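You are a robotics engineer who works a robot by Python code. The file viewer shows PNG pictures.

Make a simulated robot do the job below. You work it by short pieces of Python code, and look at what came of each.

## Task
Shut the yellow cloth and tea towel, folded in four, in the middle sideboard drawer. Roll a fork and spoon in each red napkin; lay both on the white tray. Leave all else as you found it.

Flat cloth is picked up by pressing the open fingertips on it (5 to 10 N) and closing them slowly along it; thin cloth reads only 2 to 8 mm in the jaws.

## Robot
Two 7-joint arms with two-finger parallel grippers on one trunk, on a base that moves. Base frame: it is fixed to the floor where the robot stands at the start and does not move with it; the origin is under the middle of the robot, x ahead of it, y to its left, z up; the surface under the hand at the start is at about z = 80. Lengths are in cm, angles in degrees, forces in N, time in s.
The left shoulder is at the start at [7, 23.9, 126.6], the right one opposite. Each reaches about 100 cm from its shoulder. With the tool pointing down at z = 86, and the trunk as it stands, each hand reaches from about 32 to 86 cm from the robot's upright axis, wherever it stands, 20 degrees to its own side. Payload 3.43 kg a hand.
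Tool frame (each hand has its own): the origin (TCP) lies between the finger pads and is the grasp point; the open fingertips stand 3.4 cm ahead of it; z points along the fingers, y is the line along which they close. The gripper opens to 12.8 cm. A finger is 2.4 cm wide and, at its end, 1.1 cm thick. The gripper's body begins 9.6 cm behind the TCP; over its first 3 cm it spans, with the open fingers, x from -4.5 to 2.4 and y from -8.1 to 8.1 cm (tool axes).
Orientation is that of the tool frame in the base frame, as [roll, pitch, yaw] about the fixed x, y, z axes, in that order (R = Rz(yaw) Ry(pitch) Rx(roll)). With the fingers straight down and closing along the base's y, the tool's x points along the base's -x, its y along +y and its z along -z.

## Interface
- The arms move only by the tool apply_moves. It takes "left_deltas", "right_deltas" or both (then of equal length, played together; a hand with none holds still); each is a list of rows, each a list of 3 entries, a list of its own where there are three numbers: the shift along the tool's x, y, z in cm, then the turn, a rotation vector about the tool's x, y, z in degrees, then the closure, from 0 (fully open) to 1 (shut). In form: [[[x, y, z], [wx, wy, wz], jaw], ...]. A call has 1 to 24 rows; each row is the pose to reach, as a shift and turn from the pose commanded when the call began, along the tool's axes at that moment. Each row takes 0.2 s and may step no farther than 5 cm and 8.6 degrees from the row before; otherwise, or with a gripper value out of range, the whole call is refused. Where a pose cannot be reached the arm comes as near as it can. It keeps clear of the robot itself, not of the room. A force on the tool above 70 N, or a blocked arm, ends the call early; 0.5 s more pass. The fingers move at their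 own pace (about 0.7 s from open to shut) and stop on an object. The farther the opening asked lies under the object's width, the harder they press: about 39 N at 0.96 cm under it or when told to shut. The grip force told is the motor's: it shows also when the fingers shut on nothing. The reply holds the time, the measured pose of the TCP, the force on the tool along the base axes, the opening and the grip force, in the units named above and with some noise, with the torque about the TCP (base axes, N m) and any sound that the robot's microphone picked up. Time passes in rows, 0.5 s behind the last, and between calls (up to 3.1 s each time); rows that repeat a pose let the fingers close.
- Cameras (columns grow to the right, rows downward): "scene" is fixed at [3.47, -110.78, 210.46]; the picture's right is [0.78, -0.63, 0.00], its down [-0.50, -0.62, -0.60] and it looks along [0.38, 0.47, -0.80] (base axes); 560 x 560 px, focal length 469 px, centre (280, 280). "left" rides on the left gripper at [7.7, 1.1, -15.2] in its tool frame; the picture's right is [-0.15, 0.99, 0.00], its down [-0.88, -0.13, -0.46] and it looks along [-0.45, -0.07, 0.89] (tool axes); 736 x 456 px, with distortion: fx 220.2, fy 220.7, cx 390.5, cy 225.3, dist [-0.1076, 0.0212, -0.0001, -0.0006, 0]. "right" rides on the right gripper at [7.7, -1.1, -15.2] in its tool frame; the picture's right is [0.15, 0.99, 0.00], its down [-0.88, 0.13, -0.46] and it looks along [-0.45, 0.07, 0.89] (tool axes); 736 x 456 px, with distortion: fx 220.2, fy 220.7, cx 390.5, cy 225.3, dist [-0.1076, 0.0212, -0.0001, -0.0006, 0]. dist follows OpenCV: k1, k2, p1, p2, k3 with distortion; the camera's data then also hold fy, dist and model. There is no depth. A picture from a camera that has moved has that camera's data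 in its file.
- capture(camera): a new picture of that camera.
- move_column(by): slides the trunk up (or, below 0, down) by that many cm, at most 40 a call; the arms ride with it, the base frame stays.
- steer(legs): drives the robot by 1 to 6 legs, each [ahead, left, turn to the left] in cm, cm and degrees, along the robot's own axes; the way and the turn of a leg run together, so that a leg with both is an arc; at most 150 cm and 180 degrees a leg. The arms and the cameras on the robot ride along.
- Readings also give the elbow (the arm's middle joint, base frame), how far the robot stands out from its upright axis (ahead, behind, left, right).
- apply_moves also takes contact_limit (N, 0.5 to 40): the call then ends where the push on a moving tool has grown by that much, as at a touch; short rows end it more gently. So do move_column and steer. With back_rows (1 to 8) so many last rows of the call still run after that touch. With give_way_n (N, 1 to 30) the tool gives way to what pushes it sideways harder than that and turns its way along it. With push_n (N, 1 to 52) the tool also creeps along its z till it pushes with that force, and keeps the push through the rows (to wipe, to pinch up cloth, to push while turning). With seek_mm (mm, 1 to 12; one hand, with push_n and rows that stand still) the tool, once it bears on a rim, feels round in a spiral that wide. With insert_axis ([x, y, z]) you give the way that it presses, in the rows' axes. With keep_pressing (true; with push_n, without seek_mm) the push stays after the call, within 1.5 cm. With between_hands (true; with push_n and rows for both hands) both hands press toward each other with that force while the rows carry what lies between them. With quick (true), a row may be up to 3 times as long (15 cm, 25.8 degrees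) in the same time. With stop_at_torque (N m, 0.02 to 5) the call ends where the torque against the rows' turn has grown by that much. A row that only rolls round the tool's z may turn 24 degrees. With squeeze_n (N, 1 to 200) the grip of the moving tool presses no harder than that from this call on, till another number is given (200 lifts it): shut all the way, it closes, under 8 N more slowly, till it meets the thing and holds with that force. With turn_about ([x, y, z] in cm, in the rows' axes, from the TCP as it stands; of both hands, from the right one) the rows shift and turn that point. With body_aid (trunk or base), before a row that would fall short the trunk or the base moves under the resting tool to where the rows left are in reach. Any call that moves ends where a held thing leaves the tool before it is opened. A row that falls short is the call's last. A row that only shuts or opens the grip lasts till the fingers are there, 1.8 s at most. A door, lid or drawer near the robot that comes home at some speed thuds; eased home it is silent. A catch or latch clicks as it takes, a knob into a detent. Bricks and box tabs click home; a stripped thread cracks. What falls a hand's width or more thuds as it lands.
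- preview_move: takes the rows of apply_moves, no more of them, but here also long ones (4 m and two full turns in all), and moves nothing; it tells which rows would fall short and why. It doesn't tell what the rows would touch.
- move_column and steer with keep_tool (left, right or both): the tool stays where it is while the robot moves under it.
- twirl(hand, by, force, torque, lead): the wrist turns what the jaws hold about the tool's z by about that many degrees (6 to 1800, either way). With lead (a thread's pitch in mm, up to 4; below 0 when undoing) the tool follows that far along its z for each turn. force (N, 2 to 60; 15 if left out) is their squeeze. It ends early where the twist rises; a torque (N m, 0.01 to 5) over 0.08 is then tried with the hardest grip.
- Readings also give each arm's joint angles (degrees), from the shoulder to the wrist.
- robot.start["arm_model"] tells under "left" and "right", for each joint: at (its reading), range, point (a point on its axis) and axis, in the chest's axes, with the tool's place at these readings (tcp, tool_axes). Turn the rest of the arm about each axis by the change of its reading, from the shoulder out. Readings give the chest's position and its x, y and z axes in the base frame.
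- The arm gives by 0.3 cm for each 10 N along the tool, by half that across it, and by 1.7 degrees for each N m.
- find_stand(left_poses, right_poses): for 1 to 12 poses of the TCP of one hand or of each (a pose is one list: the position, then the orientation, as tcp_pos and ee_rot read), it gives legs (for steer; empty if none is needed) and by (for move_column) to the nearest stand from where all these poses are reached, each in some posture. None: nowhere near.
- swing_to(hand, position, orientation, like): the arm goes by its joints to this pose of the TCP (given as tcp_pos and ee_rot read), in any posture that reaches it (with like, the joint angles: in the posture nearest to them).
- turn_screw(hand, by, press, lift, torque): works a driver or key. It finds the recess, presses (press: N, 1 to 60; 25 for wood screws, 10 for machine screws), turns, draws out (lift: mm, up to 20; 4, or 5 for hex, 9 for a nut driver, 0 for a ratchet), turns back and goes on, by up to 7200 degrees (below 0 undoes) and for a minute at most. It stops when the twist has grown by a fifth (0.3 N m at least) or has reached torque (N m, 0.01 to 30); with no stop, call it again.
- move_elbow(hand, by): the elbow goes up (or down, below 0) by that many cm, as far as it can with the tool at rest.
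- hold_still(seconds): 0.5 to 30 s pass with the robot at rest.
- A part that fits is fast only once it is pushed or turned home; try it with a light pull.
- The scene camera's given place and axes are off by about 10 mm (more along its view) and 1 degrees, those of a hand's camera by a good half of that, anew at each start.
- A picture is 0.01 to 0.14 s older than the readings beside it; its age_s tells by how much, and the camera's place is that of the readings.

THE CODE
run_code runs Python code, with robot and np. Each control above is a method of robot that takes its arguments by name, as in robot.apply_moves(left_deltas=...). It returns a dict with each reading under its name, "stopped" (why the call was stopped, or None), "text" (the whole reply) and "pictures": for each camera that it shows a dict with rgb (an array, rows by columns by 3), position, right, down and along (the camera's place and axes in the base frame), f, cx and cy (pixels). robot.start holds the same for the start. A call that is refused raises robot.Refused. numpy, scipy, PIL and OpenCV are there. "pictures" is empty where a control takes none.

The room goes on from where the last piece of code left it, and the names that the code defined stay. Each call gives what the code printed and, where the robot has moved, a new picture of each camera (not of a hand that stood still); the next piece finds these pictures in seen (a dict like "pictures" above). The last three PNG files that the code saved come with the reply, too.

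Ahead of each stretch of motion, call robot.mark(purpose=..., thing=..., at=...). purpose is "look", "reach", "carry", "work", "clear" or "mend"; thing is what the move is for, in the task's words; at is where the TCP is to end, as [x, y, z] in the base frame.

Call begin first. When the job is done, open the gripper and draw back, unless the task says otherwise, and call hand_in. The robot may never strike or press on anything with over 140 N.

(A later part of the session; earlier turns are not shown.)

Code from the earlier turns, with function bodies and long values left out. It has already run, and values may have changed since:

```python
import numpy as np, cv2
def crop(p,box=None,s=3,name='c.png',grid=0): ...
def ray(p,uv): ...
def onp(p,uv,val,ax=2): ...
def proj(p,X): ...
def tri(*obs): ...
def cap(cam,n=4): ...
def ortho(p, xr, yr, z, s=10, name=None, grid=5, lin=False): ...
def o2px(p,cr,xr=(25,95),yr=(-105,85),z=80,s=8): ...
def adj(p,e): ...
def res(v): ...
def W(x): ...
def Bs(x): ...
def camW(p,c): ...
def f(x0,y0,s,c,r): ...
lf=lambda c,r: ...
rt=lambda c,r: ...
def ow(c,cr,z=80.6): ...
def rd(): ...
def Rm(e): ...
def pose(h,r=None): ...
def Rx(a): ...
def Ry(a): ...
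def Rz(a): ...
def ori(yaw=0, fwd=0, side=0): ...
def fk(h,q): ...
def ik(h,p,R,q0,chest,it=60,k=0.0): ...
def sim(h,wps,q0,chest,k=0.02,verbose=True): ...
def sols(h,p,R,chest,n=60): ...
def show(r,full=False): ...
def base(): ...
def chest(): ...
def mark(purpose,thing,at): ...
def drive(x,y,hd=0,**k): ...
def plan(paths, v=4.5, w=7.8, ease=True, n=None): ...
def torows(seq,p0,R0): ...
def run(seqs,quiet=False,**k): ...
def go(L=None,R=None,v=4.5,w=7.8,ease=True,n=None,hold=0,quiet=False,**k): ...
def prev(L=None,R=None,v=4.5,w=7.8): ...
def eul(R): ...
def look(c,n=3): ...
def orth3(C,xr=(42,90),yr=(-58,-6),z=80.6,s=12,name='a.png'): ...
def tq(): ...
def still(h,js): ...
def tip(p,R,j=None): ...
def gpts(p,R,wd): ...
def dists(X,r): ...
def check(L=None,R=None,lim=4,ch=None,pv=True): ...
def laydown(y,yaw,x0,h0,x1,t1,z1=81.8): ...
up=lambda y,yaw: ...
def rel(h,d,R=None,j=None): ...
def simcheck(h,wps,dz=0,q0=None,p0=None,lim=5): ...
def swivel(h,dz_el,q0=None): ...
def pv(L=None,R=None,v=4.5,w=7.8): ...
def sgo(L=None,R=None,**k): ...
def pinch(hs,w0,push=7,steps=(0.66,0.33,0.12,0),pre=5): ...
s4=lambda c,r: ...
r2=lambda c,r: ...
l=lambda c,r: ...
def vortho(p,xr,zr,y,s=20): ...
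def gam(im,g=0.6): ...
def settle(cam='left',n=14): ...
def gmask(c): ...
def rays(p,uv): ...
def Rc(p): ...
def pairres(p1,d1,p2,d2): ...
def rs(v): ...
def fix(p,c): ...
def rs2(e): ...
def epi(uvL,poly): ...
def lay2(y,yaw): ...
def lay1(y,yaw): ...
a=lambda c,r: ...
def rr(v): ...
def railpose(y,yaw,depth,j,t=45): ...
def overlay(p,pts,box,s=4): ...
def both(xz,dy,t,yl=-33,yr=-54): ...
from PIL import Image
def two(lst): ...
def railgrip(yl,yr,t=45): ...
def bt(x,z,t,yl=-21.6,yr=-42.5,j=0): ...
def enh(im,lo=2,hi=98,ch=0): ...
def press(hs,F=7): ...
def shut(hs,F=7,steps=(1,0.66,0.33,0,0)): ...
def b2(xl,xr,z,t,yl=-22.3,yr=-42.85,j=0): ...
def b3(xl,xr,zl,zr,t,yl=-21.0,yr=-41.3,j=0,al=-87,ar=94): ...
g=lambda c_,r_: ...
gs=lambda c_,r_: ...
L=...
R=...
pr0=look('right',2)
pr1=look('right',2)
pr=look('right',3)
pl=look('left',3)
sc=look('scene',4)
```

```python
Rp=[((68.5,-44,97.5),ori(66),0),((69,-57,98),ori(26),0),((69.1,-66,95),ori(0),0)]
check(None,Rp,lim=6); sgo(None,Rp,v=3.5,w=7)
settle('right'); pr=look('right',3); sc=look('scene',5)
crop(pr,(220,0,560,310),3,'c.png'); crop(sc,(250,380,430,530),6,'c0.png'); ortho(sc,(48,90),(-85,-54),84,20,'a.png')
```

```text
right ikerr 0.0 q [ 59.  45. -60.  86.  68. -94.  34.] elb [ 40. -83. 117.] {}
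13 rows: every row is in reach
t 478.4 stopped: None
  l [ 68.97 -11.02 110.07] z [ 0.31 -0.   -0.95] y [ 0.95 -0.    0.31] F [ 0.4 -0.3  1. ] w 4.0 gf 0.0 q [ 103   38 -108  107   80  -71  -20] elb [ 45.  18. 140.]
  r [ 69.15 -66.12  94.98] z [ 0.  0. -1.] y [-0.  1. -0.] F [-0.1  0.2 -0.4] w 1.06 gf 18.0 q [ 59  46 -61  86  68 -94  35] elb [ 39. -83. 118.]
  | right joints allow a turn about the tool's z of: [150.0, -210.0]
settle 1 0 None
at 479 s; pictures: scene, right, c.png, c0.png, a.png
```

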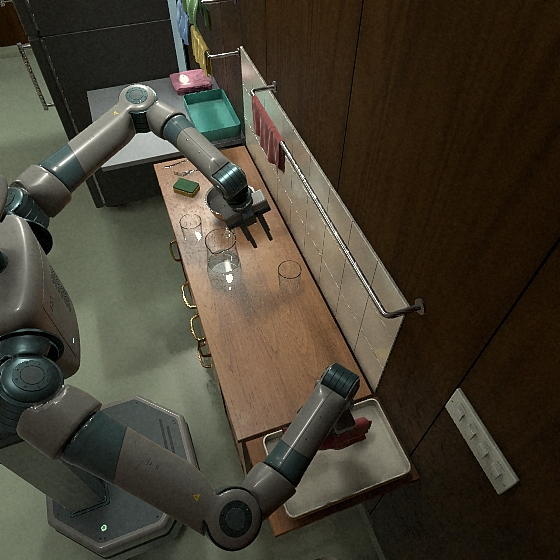

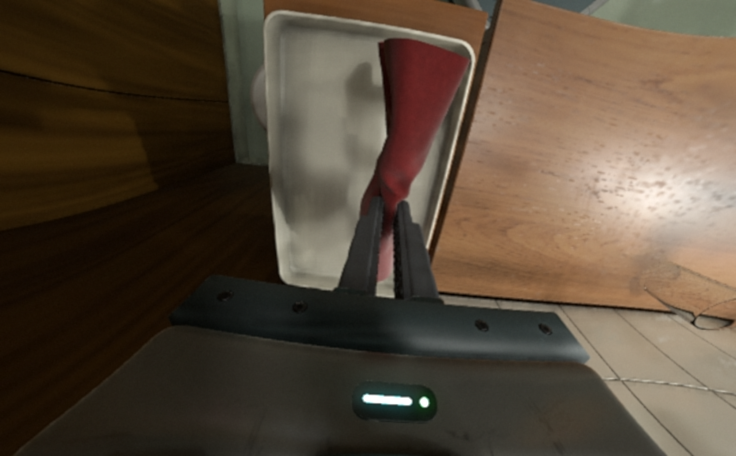

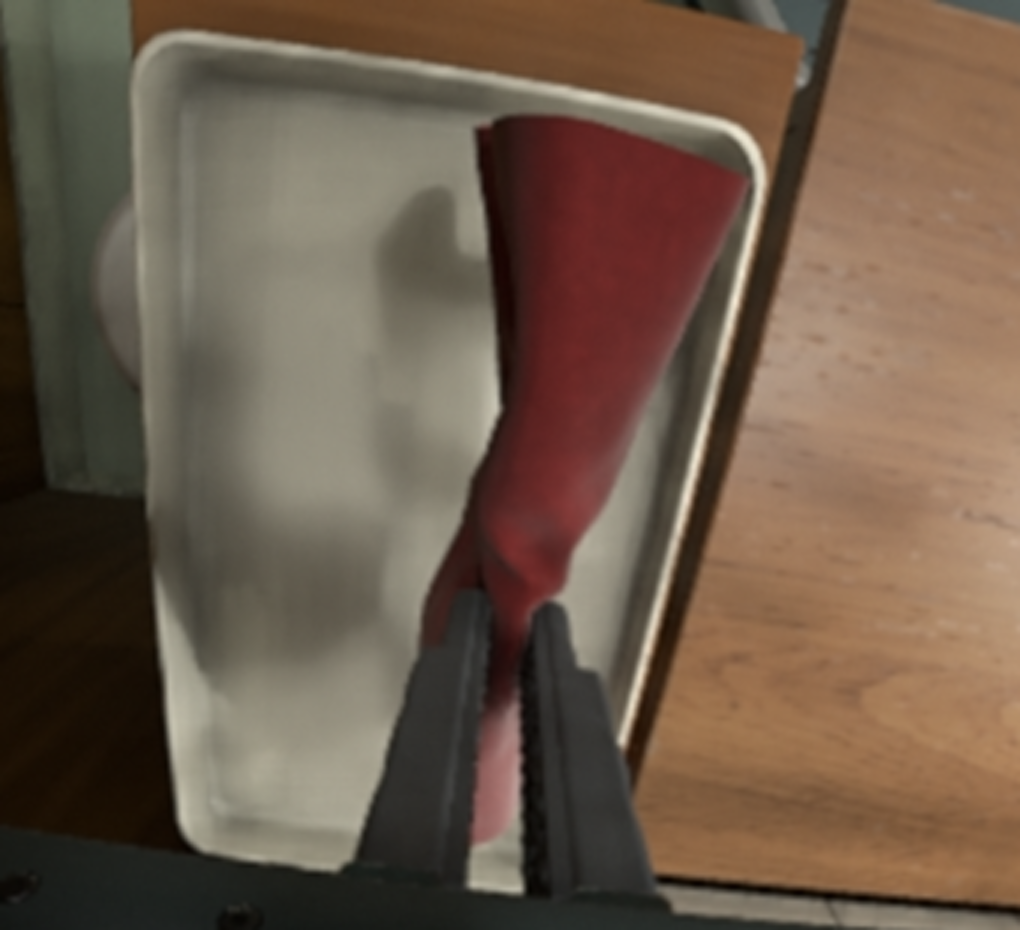

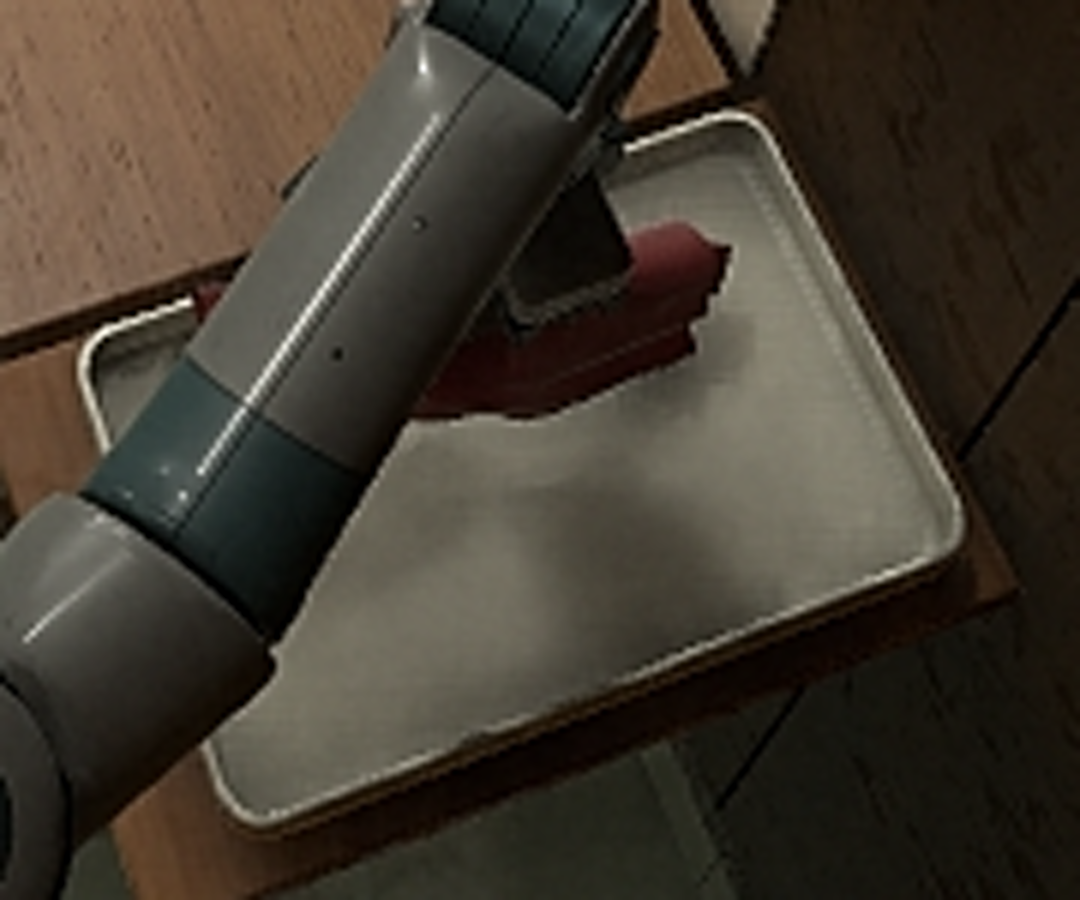

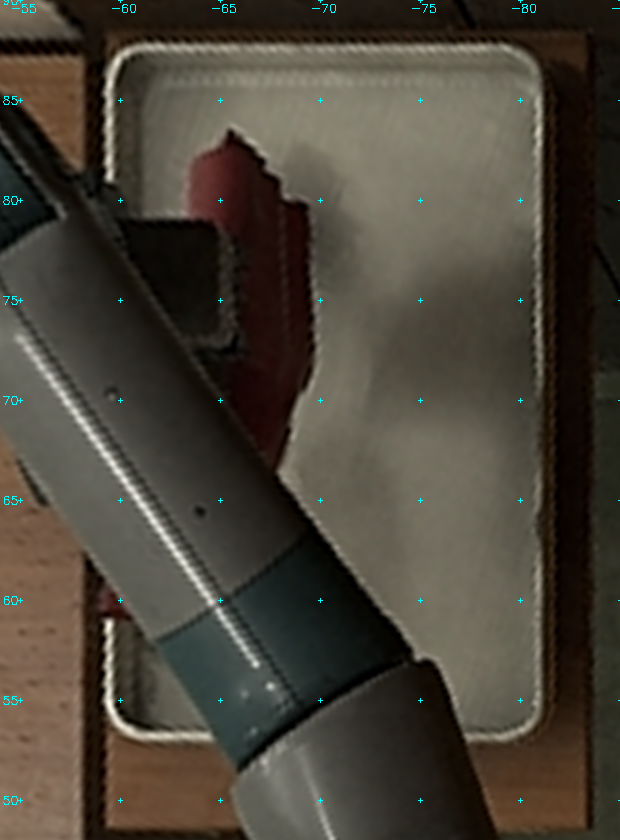

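```python
g=lambda c_,r_: f(220,0,3,c_,r_); gs=lambda c_,r_: f(250,380,6,c_,r_)
X,e=tri((pr,g(748,178)),(sc,gs(198,287))); print('handle end near corner',X.round(1),e)
for y in (-66,-67,-68): print(y,[onp(sc,gs(*uv),y,1).round(1) for uv in [(680,222),(730,247),(695,350),(540,417),(415,420)]])
print('head end by hand cam',[onp(pr,g(490,842),x,0).round(1) for x in (80,82,83.5)])
print('handle end by hand cam',[onp(pr,g(540,117),x,0).round(1) for x in (56.2,57,58)])
crop(pr,(350,180,430,310),9,'c.png'); pl=look('left',3); crop(pl,(200,150,560,330),3,'c1.png')
```

```text
handle end near corner [ 57.7 -63.3  96.6] [0.15, 0.15]
-66 [array([ 79.4, -66. ,  91.5]), array([ 82.9, -66. ,  85.7]), array([ 83.5, -66. ,  72. ]), array([ 75.2, -66. ,  70.5]), array([ 67.9, -66. ,  77.3])]
-67 [array([ 78.4, -67. ,  94.6]), array([ 81.8, -67. ,  89. ]), array([ 82.4, -67. ,  75.7]), array([ 74.3, -67. ,  74.1]), array([ 67.2, -67. ,  80.8])]
-68 [array([ 77.4, -68. ,  97.7]), array([ 80.7, -68. ,  92.3]), array([ 81.2, -68. ,  79.3]), array([ 73.4, -68. ,  77.8]), array([ 66.5, -68. ,  84.3])]
head end by hand cam [array([ 80. , -64.9,  88.3]), array([ 82. , -64.8,  86.1]), array([ 83.5, -64.6,  84.3])]
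handle end by hand cam [array([ 56.2, -66.9,  92.3]), array([ 57. , -66.8,  95.2]), array([ 58. , -66.8,  98.9])]
at 479 s; pictures: c.png, c1.png
```

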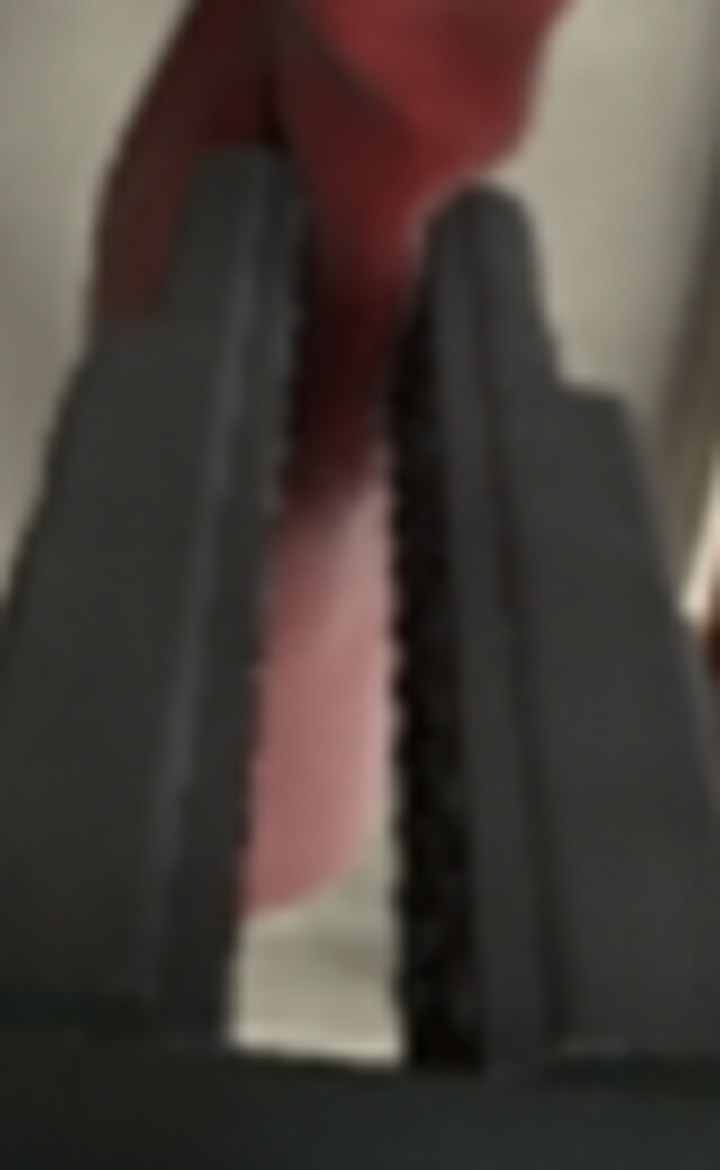

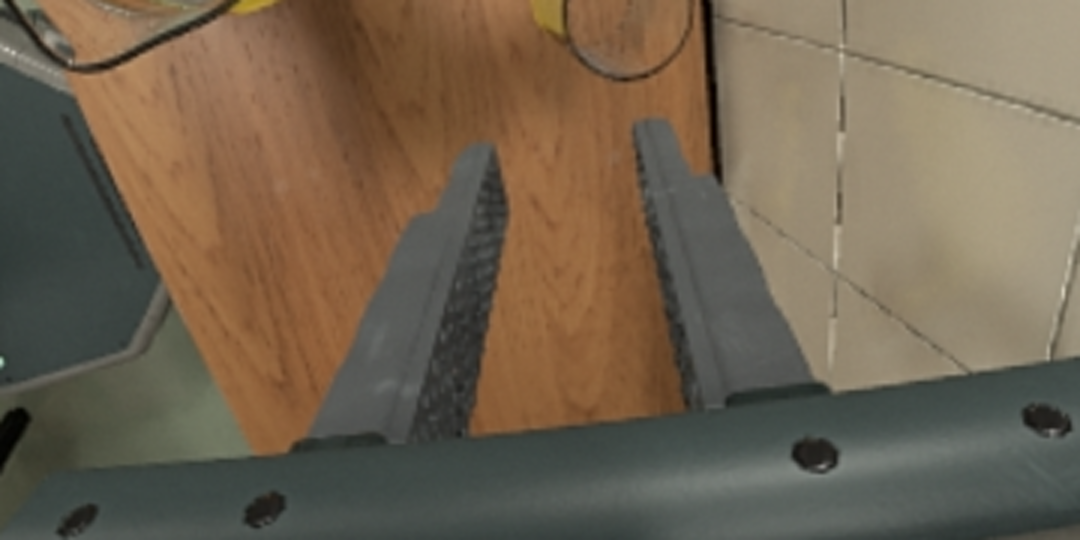

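```python
mark('mend','rolled napkin',(68,-66,95))
run({'right':still('right',[0])},squeeze_n=35,quiet=True)
A=[tip((69.3,-66,92),ori(0,22),0)]
check(None,A,lim=6); sgo(None,A,w=4)
settle('right'); pr=look('right',3); sc=look('scene',5)
crop(pr,(220,0,560,310),3,'c.png'); crop(sc,(250,380,430,530),6,'c0.png')
```

```text
right ikerr 0.0 q [ 50.  55. -59. 106.  52. -77.  46.] elb [ 33. -88. 117.] {}
4 rows: every row is in reach
t 482.0 stopped: None
  l [ 68.97 -11.03 110.06] z [ 0.31 -0.   -0.95] y [ 0.95 -0.    0.31] F [ 0.4 -0.4  1. ] w 4.0 gf 0.0 q [ 103   38 -108  107   80  -71  -20] elb [ 45.  18. 140.]
  r [ 68.09 -65.99  95.22] z [ 0.37  0.   -0.93] y [-0.  1.  0.] F [-0.5 -1.1 -0.2] w 0.99 gf 33.6 q [ 50  55 -58 106  53 -78  46] elb [ 33. -88. 117.]
  | right joints allow a turn about the tool's z of: [210.0, -230.0]
settle 0 0 None
at 482 s; pictures: scene, right, c.png, c0.png
```

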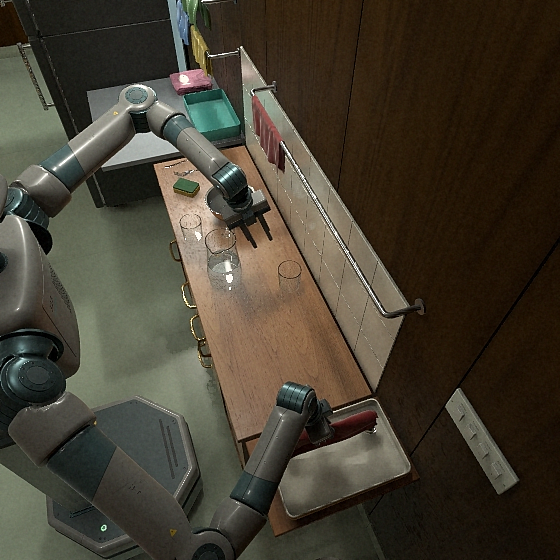

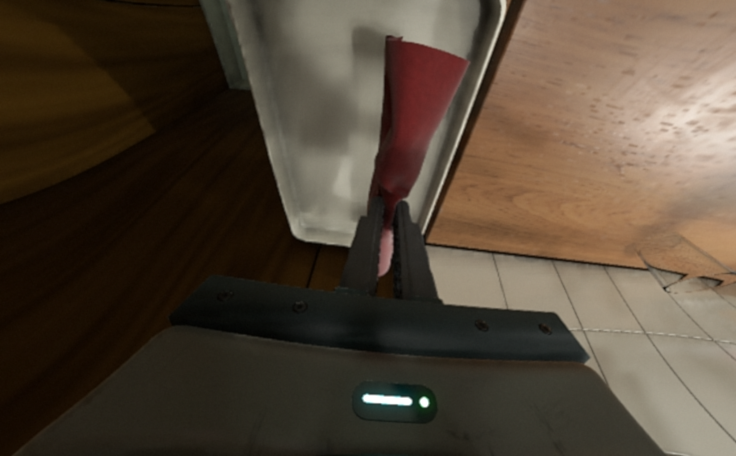

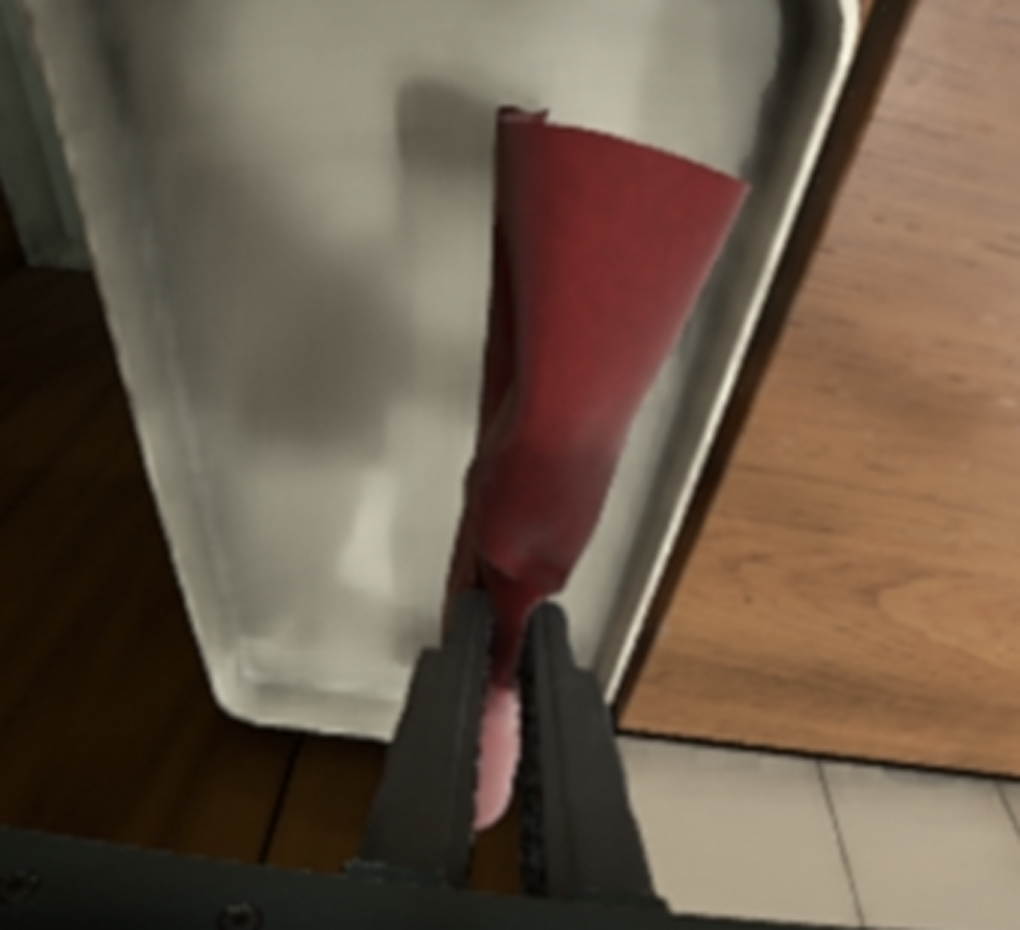

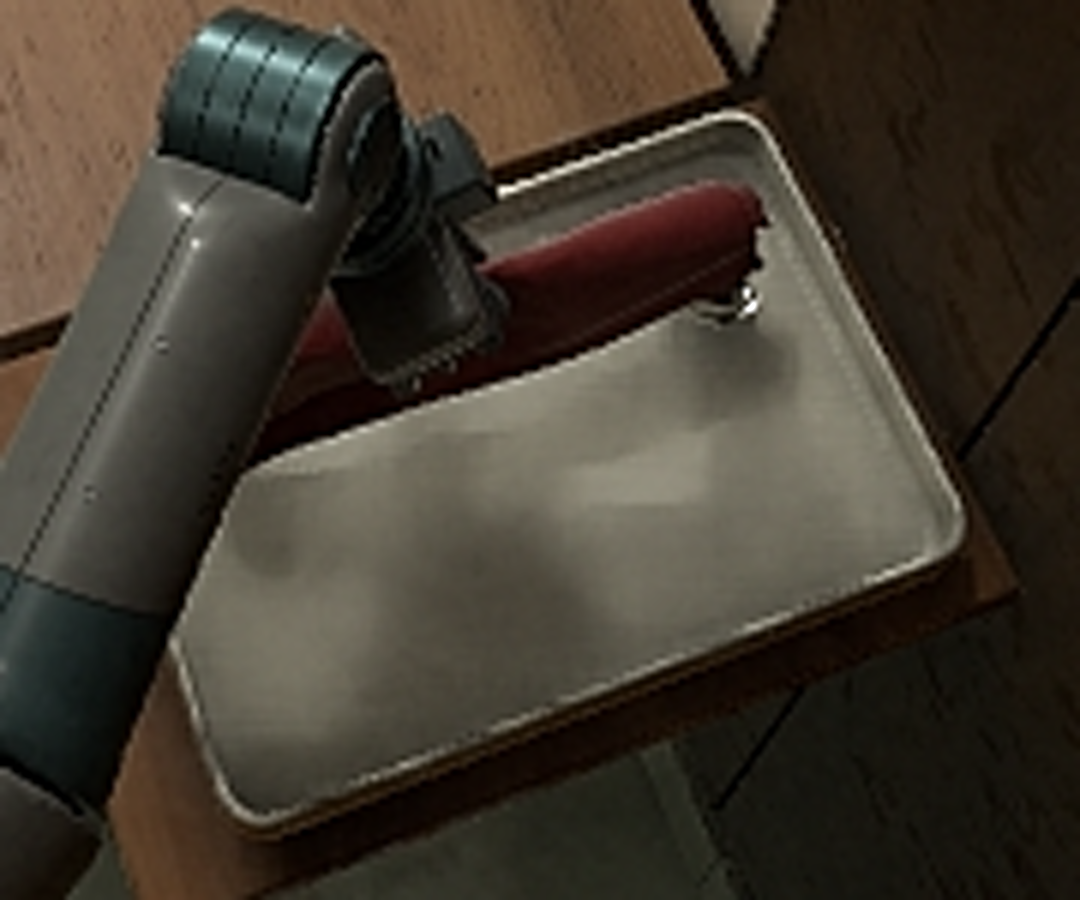

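```python
sc=look('scene',10); pr=look('right',6)
Image.fromarray(gam(overlay(sc,[(80,-66,80.5),(83,-66,80.5),(80,-66,85),(80,-66,90)],(325,395,395,455),16),0.7)).save('c0.png')
Image.fromarray(gam(overlay(pr,[(80,-66,80.5),(83,-66,80.5),(80,-66,85),(80,-66,90)],(340,150,440,290),8),0.55)).save('c.png')
gs=lambda c_,r_: f(250,380,6,c_,r_)
for y in (-65,-66,-67,-68): print(y,[onp(sc,gs(*uv),y,1).round(1) for uv in [(720,183),(760,262),(758,305),(700,315),(725,323)]])
```

```text
-65 [array([ 81.9, -65. ,  91.6]), array([ 86.3, -65. ,  78.6]), array([ 87.5, -65. ,  72. ]), array([ 83.9, -65. ,  73.8]), array([ 85.8, -65. ,  71. ])]
-66 [array([ 80.8, -66. ,  94.6]), array([ 85.2, -66. ,  82. ]), array([ 86.3, -66. ,  75.5]), array([ 82.8, -66. ,  77.3]), array([ 84.7, -66. ,  74.6])]
-67 [array([ 79.8, -67. ,  97.7]), array([ 84. , -67. ,  85.4]), array([ 85.1, -67. ,  79.1]), array([ 81.7, -67. ,  80.8]), array([ 83.5, -67. ,  78.2])]
-68 [array([ 78.8, -68. , 100.7]), array([ 82.9, -68. ,  88.7]), array([ 83.9, -68. ,  82.6]), array([ 80.7, -68. ,  84.3]), array([ 82.4, -68. ,  81.8])]
at 482 s; pictures: c0.png, c.png
```

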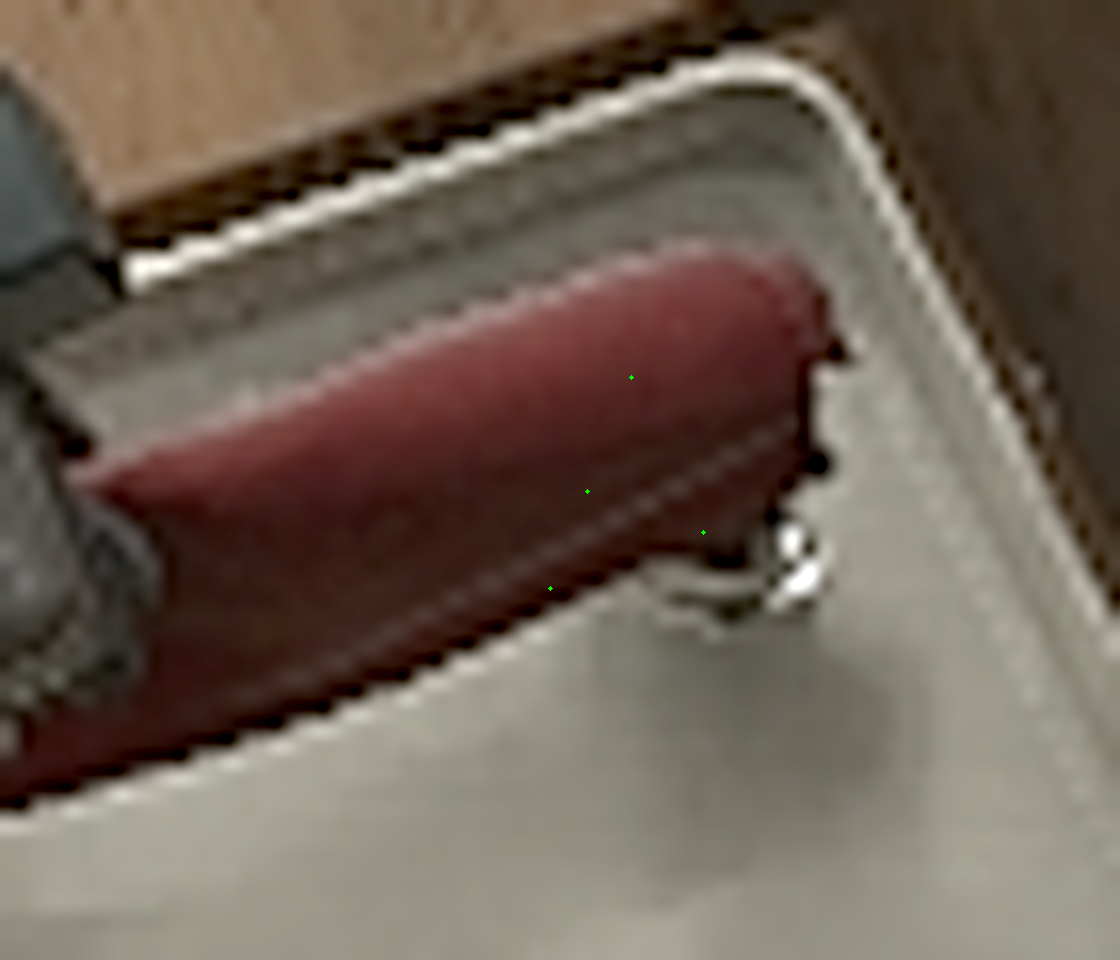

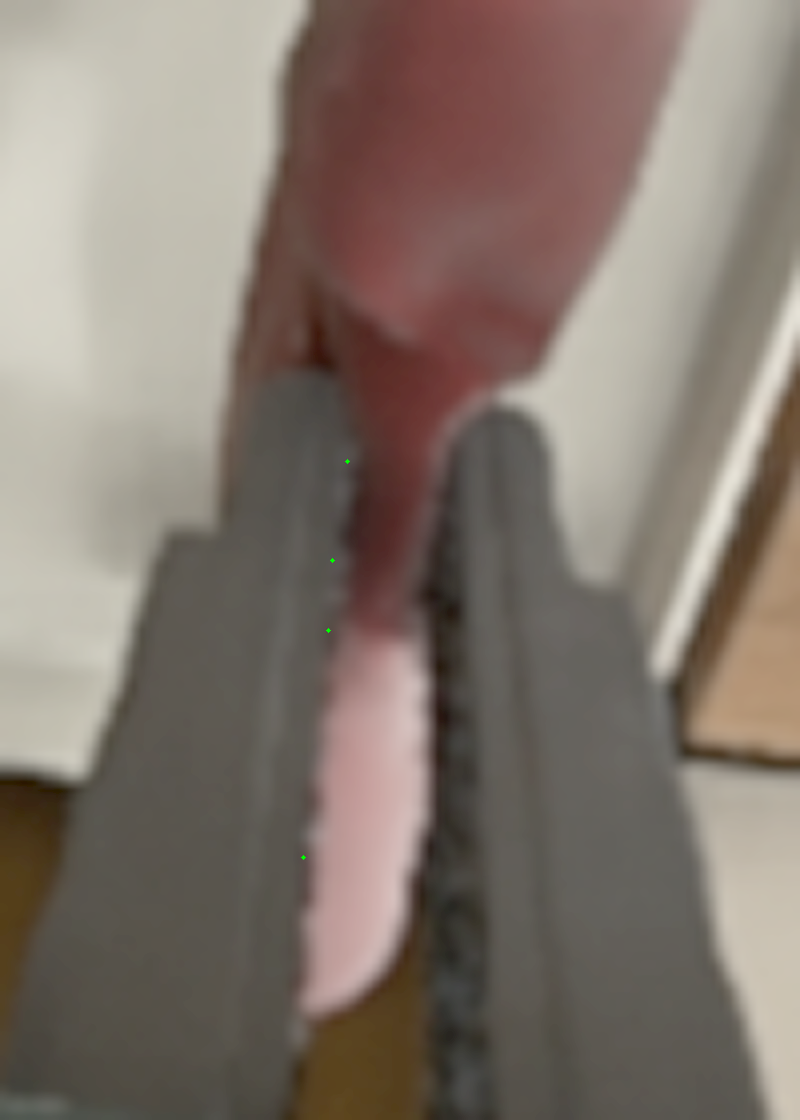

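```python
print([k for k in rd() if k.startswith('right')], rd()['right_contact_force'], [ (k,rd()[k]) for k in rd() if 'torque' in k])
mark('mend','rolled napkin',(63,-64,95))
A=[tip((64.5,-64.5,92),ori(0,22),0)]
sgo(None,A,v=1.5,hold=2)
pr=look('right',3); sc=look('scene',5)
crop(pr,(220,0,560,310),3,'c.png'); crop(sc,(250,380,430,530),6,'c0.png')
```

```text
['right_tcp_pos', 'right_ee_rot', 'right_contact_force', 'right_wrist_torque', 'right_gripper_width', 'right_finger_force', 'right_joint angles', 'right_elbow', 'right_mean force', "right joints allow a turn about the tool's z of", 'right hand out of reach, approached as far as the arm can', 'right_still pressing with'] [-0.8, -0.9, -0.2] [('left_wrist_torque', [0.11, 0.12, 0.0]), ('right_wrist_torque', [0.13, 0.0, 0.0])]
t 483.7 stopped: None
  l [ 68.97 -11.02 110.06] z [ 0.31 -0.   -0.95] y [ 0.95 -0.    0.31] F [ 0.6 -0.6  0.8] w 4.0 gf 0.1 q [ 103   38 -108  107   80  -71  -20] elb [ 45.  18. 140.]
  r [ 63.27 -64.48  95.1 ] z [ 0.37  0.   -0.93] y [0. 1. 0.] F [ 0.  -0.7 -0.5] w 0.99 gf 32.8 q [ 47  58 -59 116  50 -79  53] elb [ 31. -89. 117.]
  | right joints allow a turn about the tool's z of: [170.0, -240.0]
at 484 s; pictures: scene, right, c.png, c0.png
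```

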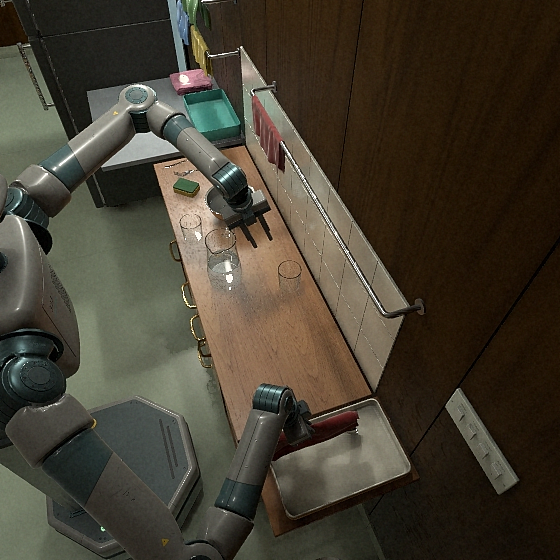

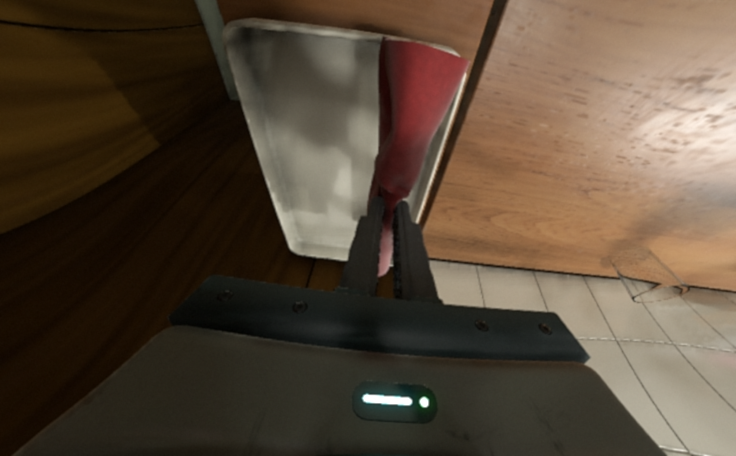

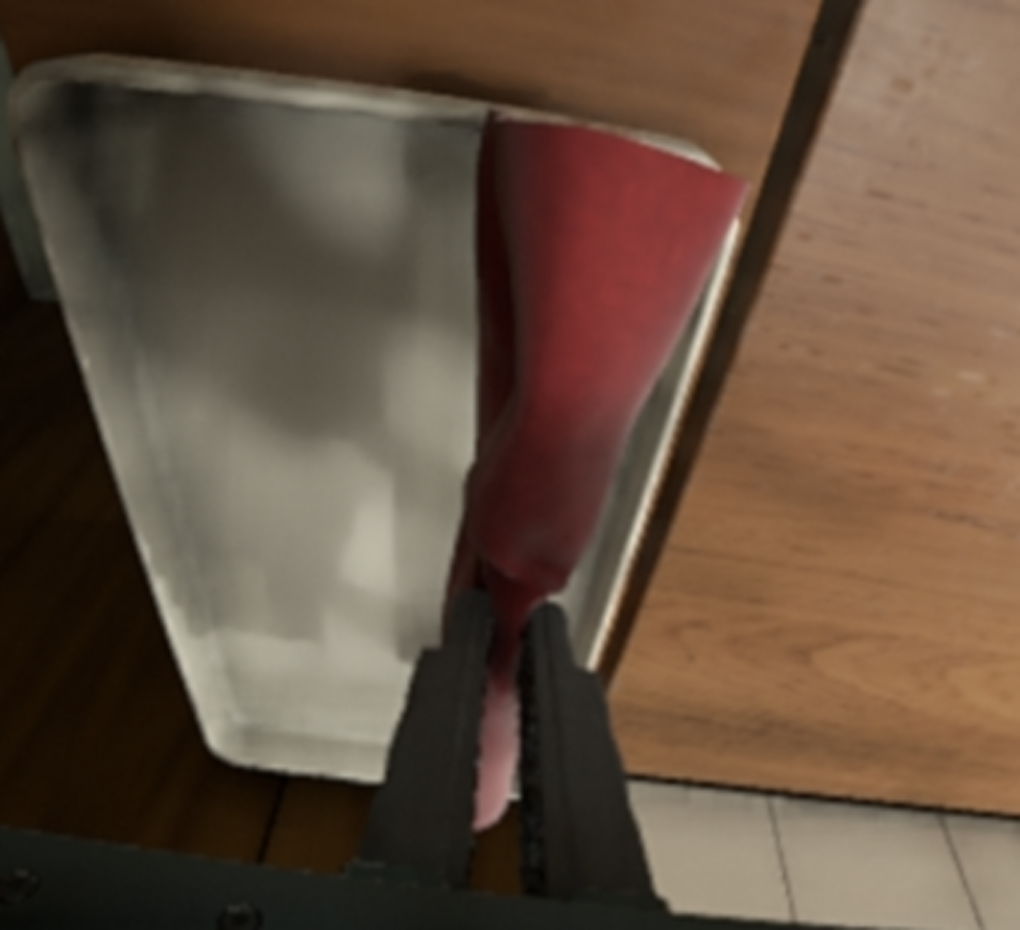

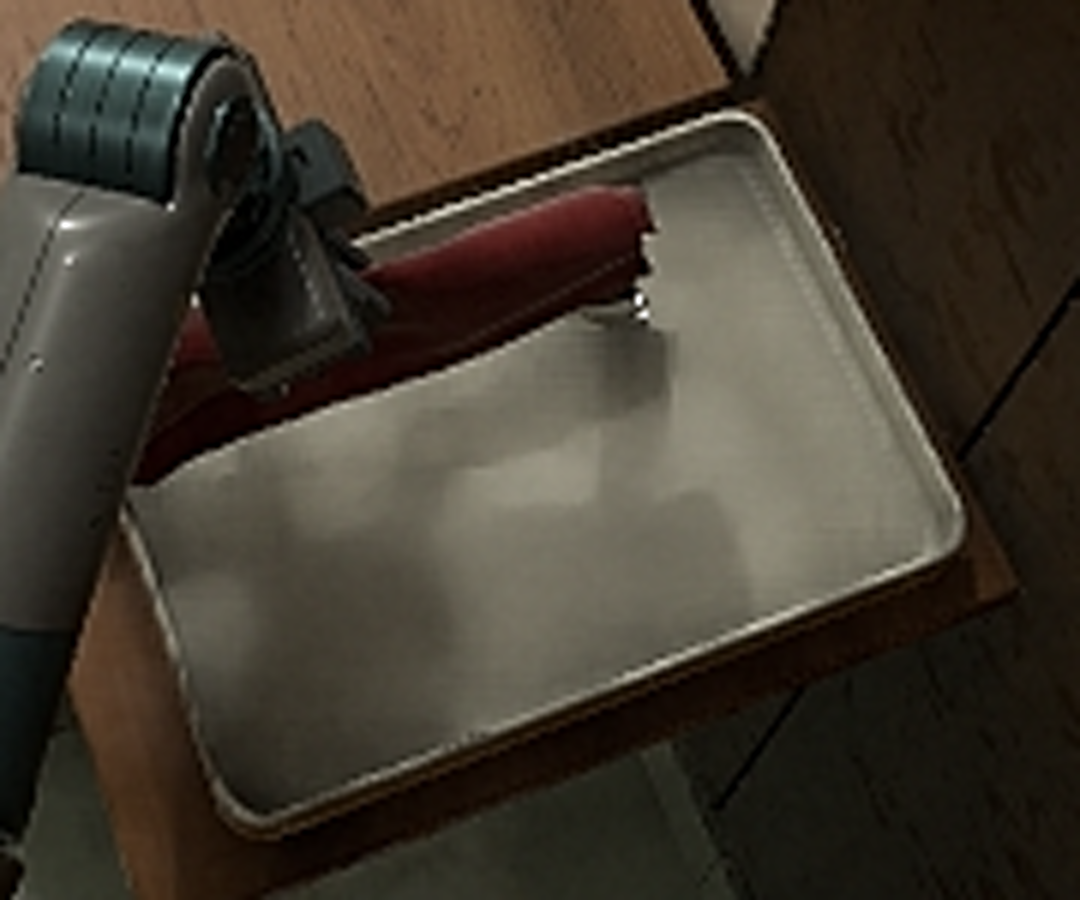

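```python
sc=look('scene',10)
Image.fromarray(gam(overlay(sc,[(0,0,0)],(307,395,377,455),16),0.7)).save('c0.png')
print(rd()['right_wrist_torque'],rd()['right_contact_force'],rd().get('right_mean force'))
print(W(rd()['right_wrist_torque']))
```

```text
[0.11, 0.08, -0.01] [-0.2, -0.7, -0.5] [-0.48, -0.85, -0.6]
[ 0.08  0.11 -0.01]
at 484 s; pictures: c0.png
```

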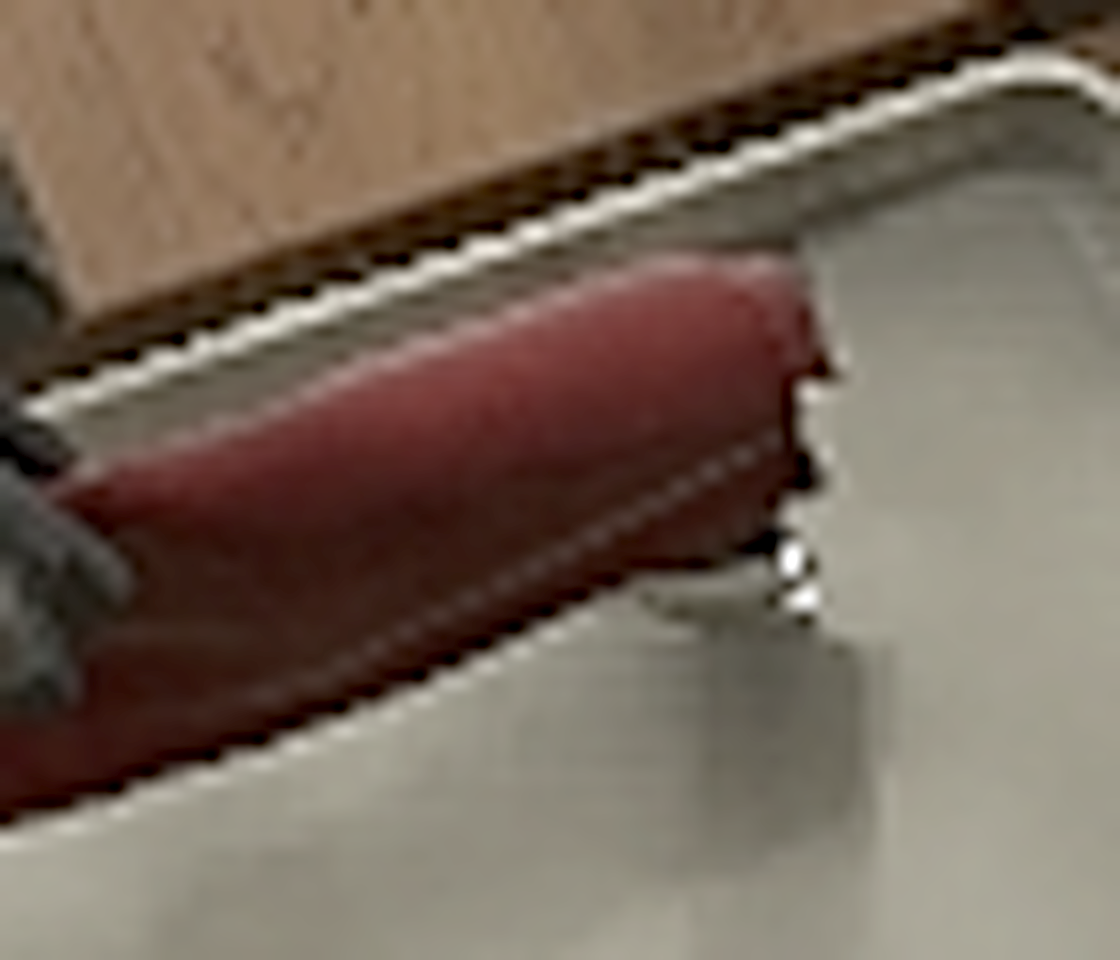

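```python
run({'right':still('right',[0])},squeeze_n=200,quiet=True)
A=[tip((65.5,-64.5,93.5),ori(0,34),0)]
check(None,A,lim=6); sgo(None,A,v=1.5,w=4,hold=2)
print(rd()['right_mean force'])
pr=look('right',3); sc=look('scene',6)
crop(pr,(220,0,560,310),3,'c.png'); crop(sc,(250,380,430,530),6,'c0.png')
```

```text
right ikerr 0.0 q [ 43.  61. -59. 121.  37. -72.  59.] elb [ 29. -90. 117.] {}
3 rows: every row is in reach
t 485.6 stopped: None
  l [ 68.96 -11.03 110.08] z [ 0.31 -0.   -0.95] y [ 0.95 -0.    0.31] F [ 0.6 -0.4  0.7] w 4.0 gf 0.1 q [ 103   38 -108  107   80  -71  -20] elb [ 45.  18. 140.]
  r [ 63.56 -64.48  96.3 ] z [ 0.56 -0.01 -0.83] y [ 0.01  1.   -0.01] F [-0.8 -0.8 -0.6] w 0.99 gf 33.1 q [ 42  61 -58 122  36 -73  60] elb [ 28. -90. 116.]
  | right joints allow a turn about the tool's z of: [200.0, -270.0]
[-1.17, -0.55, -0.54]
at 486 s; pictures: scene, right, c.png, c0.png
```

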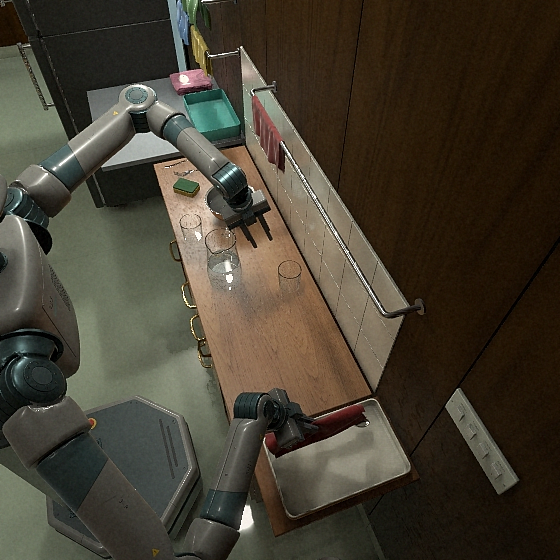

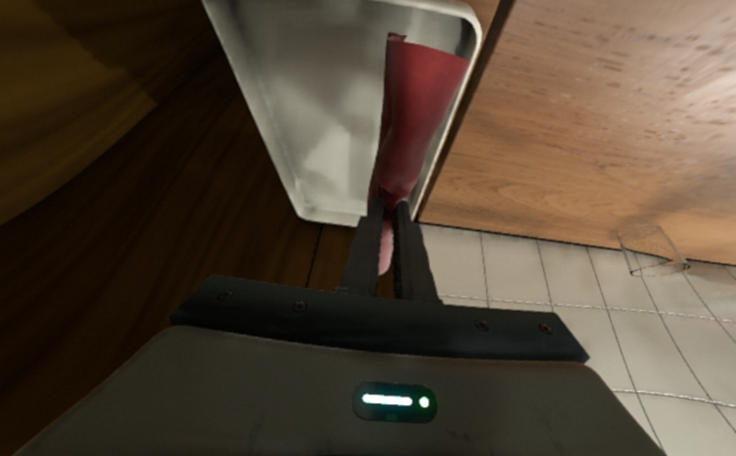

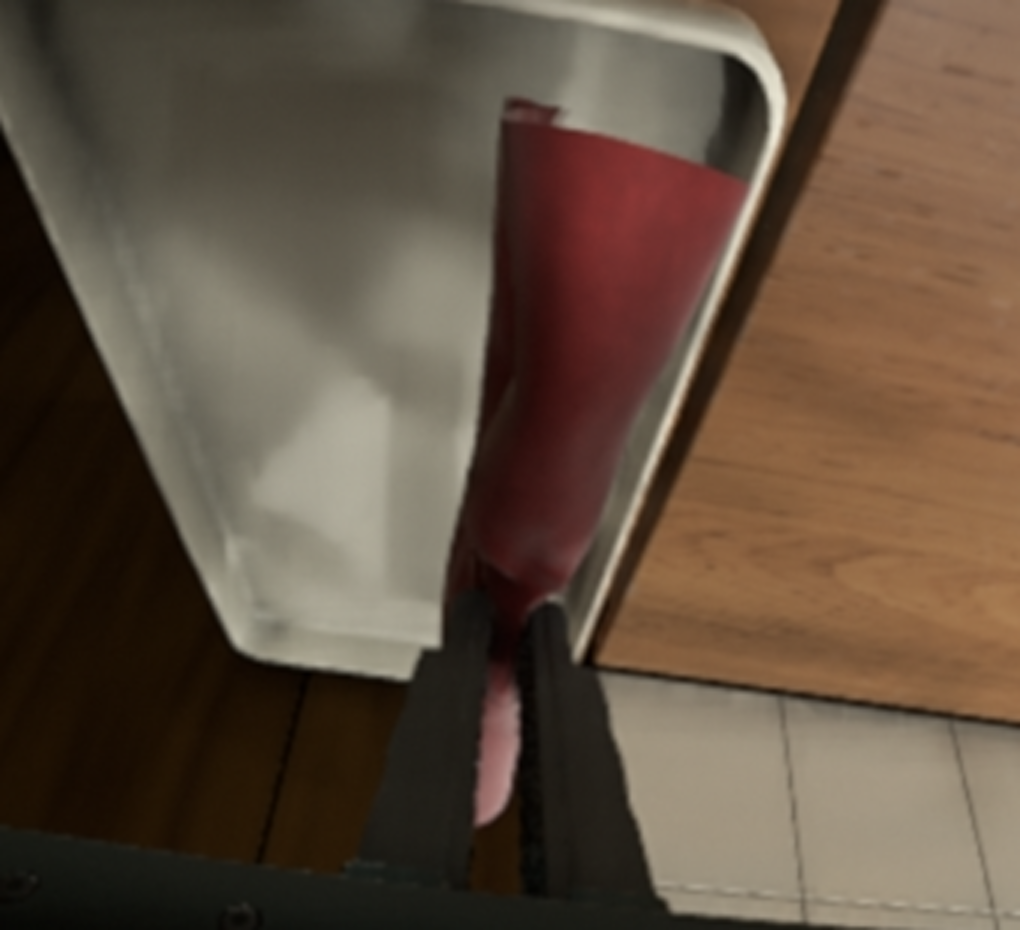

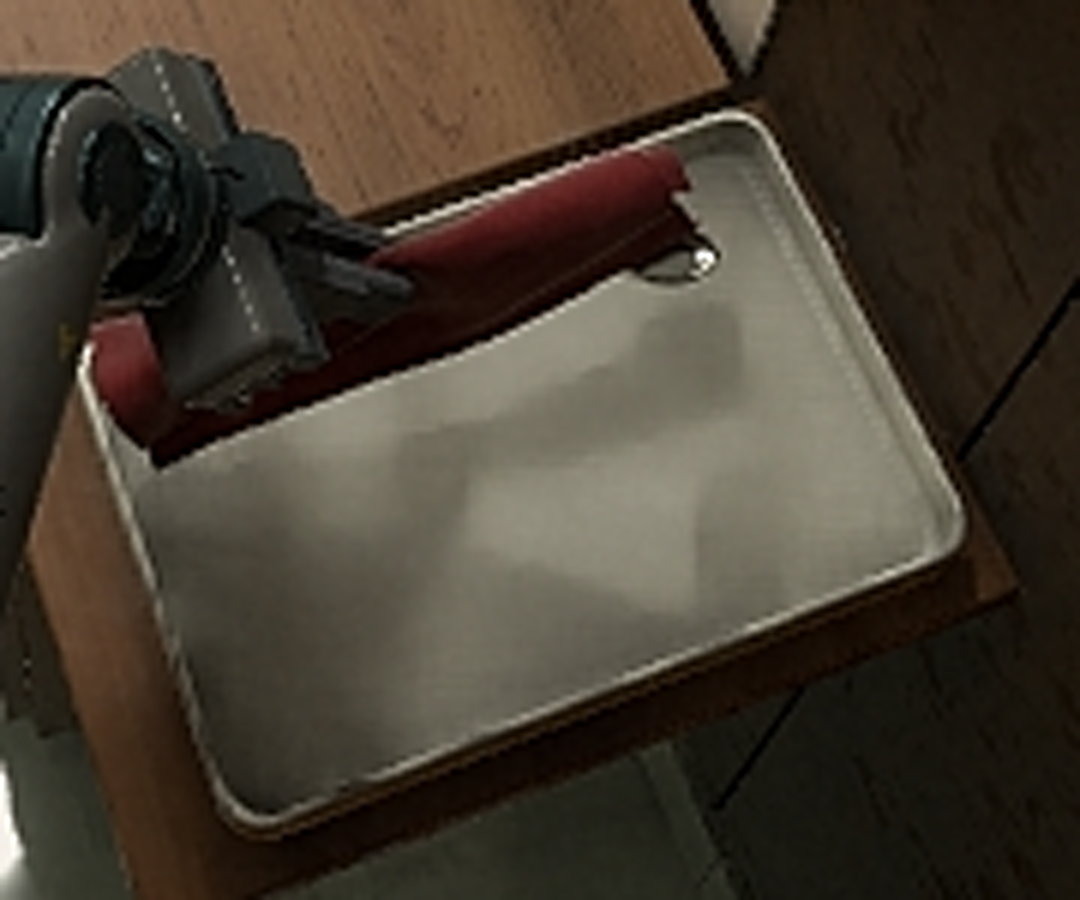

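```python
p2,R2=pose('right'); p1,R1=np.array([63.27,-64.48,95.1]),ori(0,22)
def inhand(obs):
    A_=np.zeros((3,3));b_=np.zeros(3);rs=[]
    for (pp,RR_,cam,uv) in obs:
        o,d=ray(cam,uv); o=RR_.T@(o-pp); d=RR_.T@d; M=np.eye(3)-np.outer(d,d); A_+=M; b_+=M@o; rs.append((o,M))
    X=np.linalg.solve(A_,b_); return X,[round(float(np.linalg.norm(M@(X-o))),2) for o,M in rs]
gs=lambda c_,r_: f(250,380,6,c_,r_); g1=lambda c_,r_: f(307,395,16,c_,r_)
for nm,a_,b_ in [('spoon tip',g1(818,590),gs(718,255)),('bowl root',g1(635,590),gs(632,275)),('top',g1(800,265),gs(678,150)),('A corner',g1(840,372),gs(690,188)),('tail corner',g1(822,485),gs(696,228))]:
    X,e=inhand([(p1,R1,sc,a_),(p2,R2,sc,b_)]); print(nm,'hand',X.round(1),'W',(R2@X+p2).round(1),e)
Image.fromarray(gam(overlay(sc,[(0,0,0)],(315,390,385,450),16),0.7)).save('c0.png')
```

```text
spoon tip hand [-9.9 -1.9 18. ] W [ 81.8 -66.5  87. ] [0.01, 0.01]
bowl root hand [-7.6 -2.4 12.2] W [ 76.7 -67.   90.5] [0.17, 0.17]
top hand [-12.7   0.5   9.8] W [ 79.6 -64.1  95.3] [0.17, 0.17]
A corner hand [-12.6  -1.5   9.3] W [ 79.2 -66.   95.7] [0.08, 0.08]
tail corner hand [-11.3  -2.2  12. ] W [ 79.6 -66.8  92.8] [0.08, 0.08]
at 486 s; pictures: c0.png
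```

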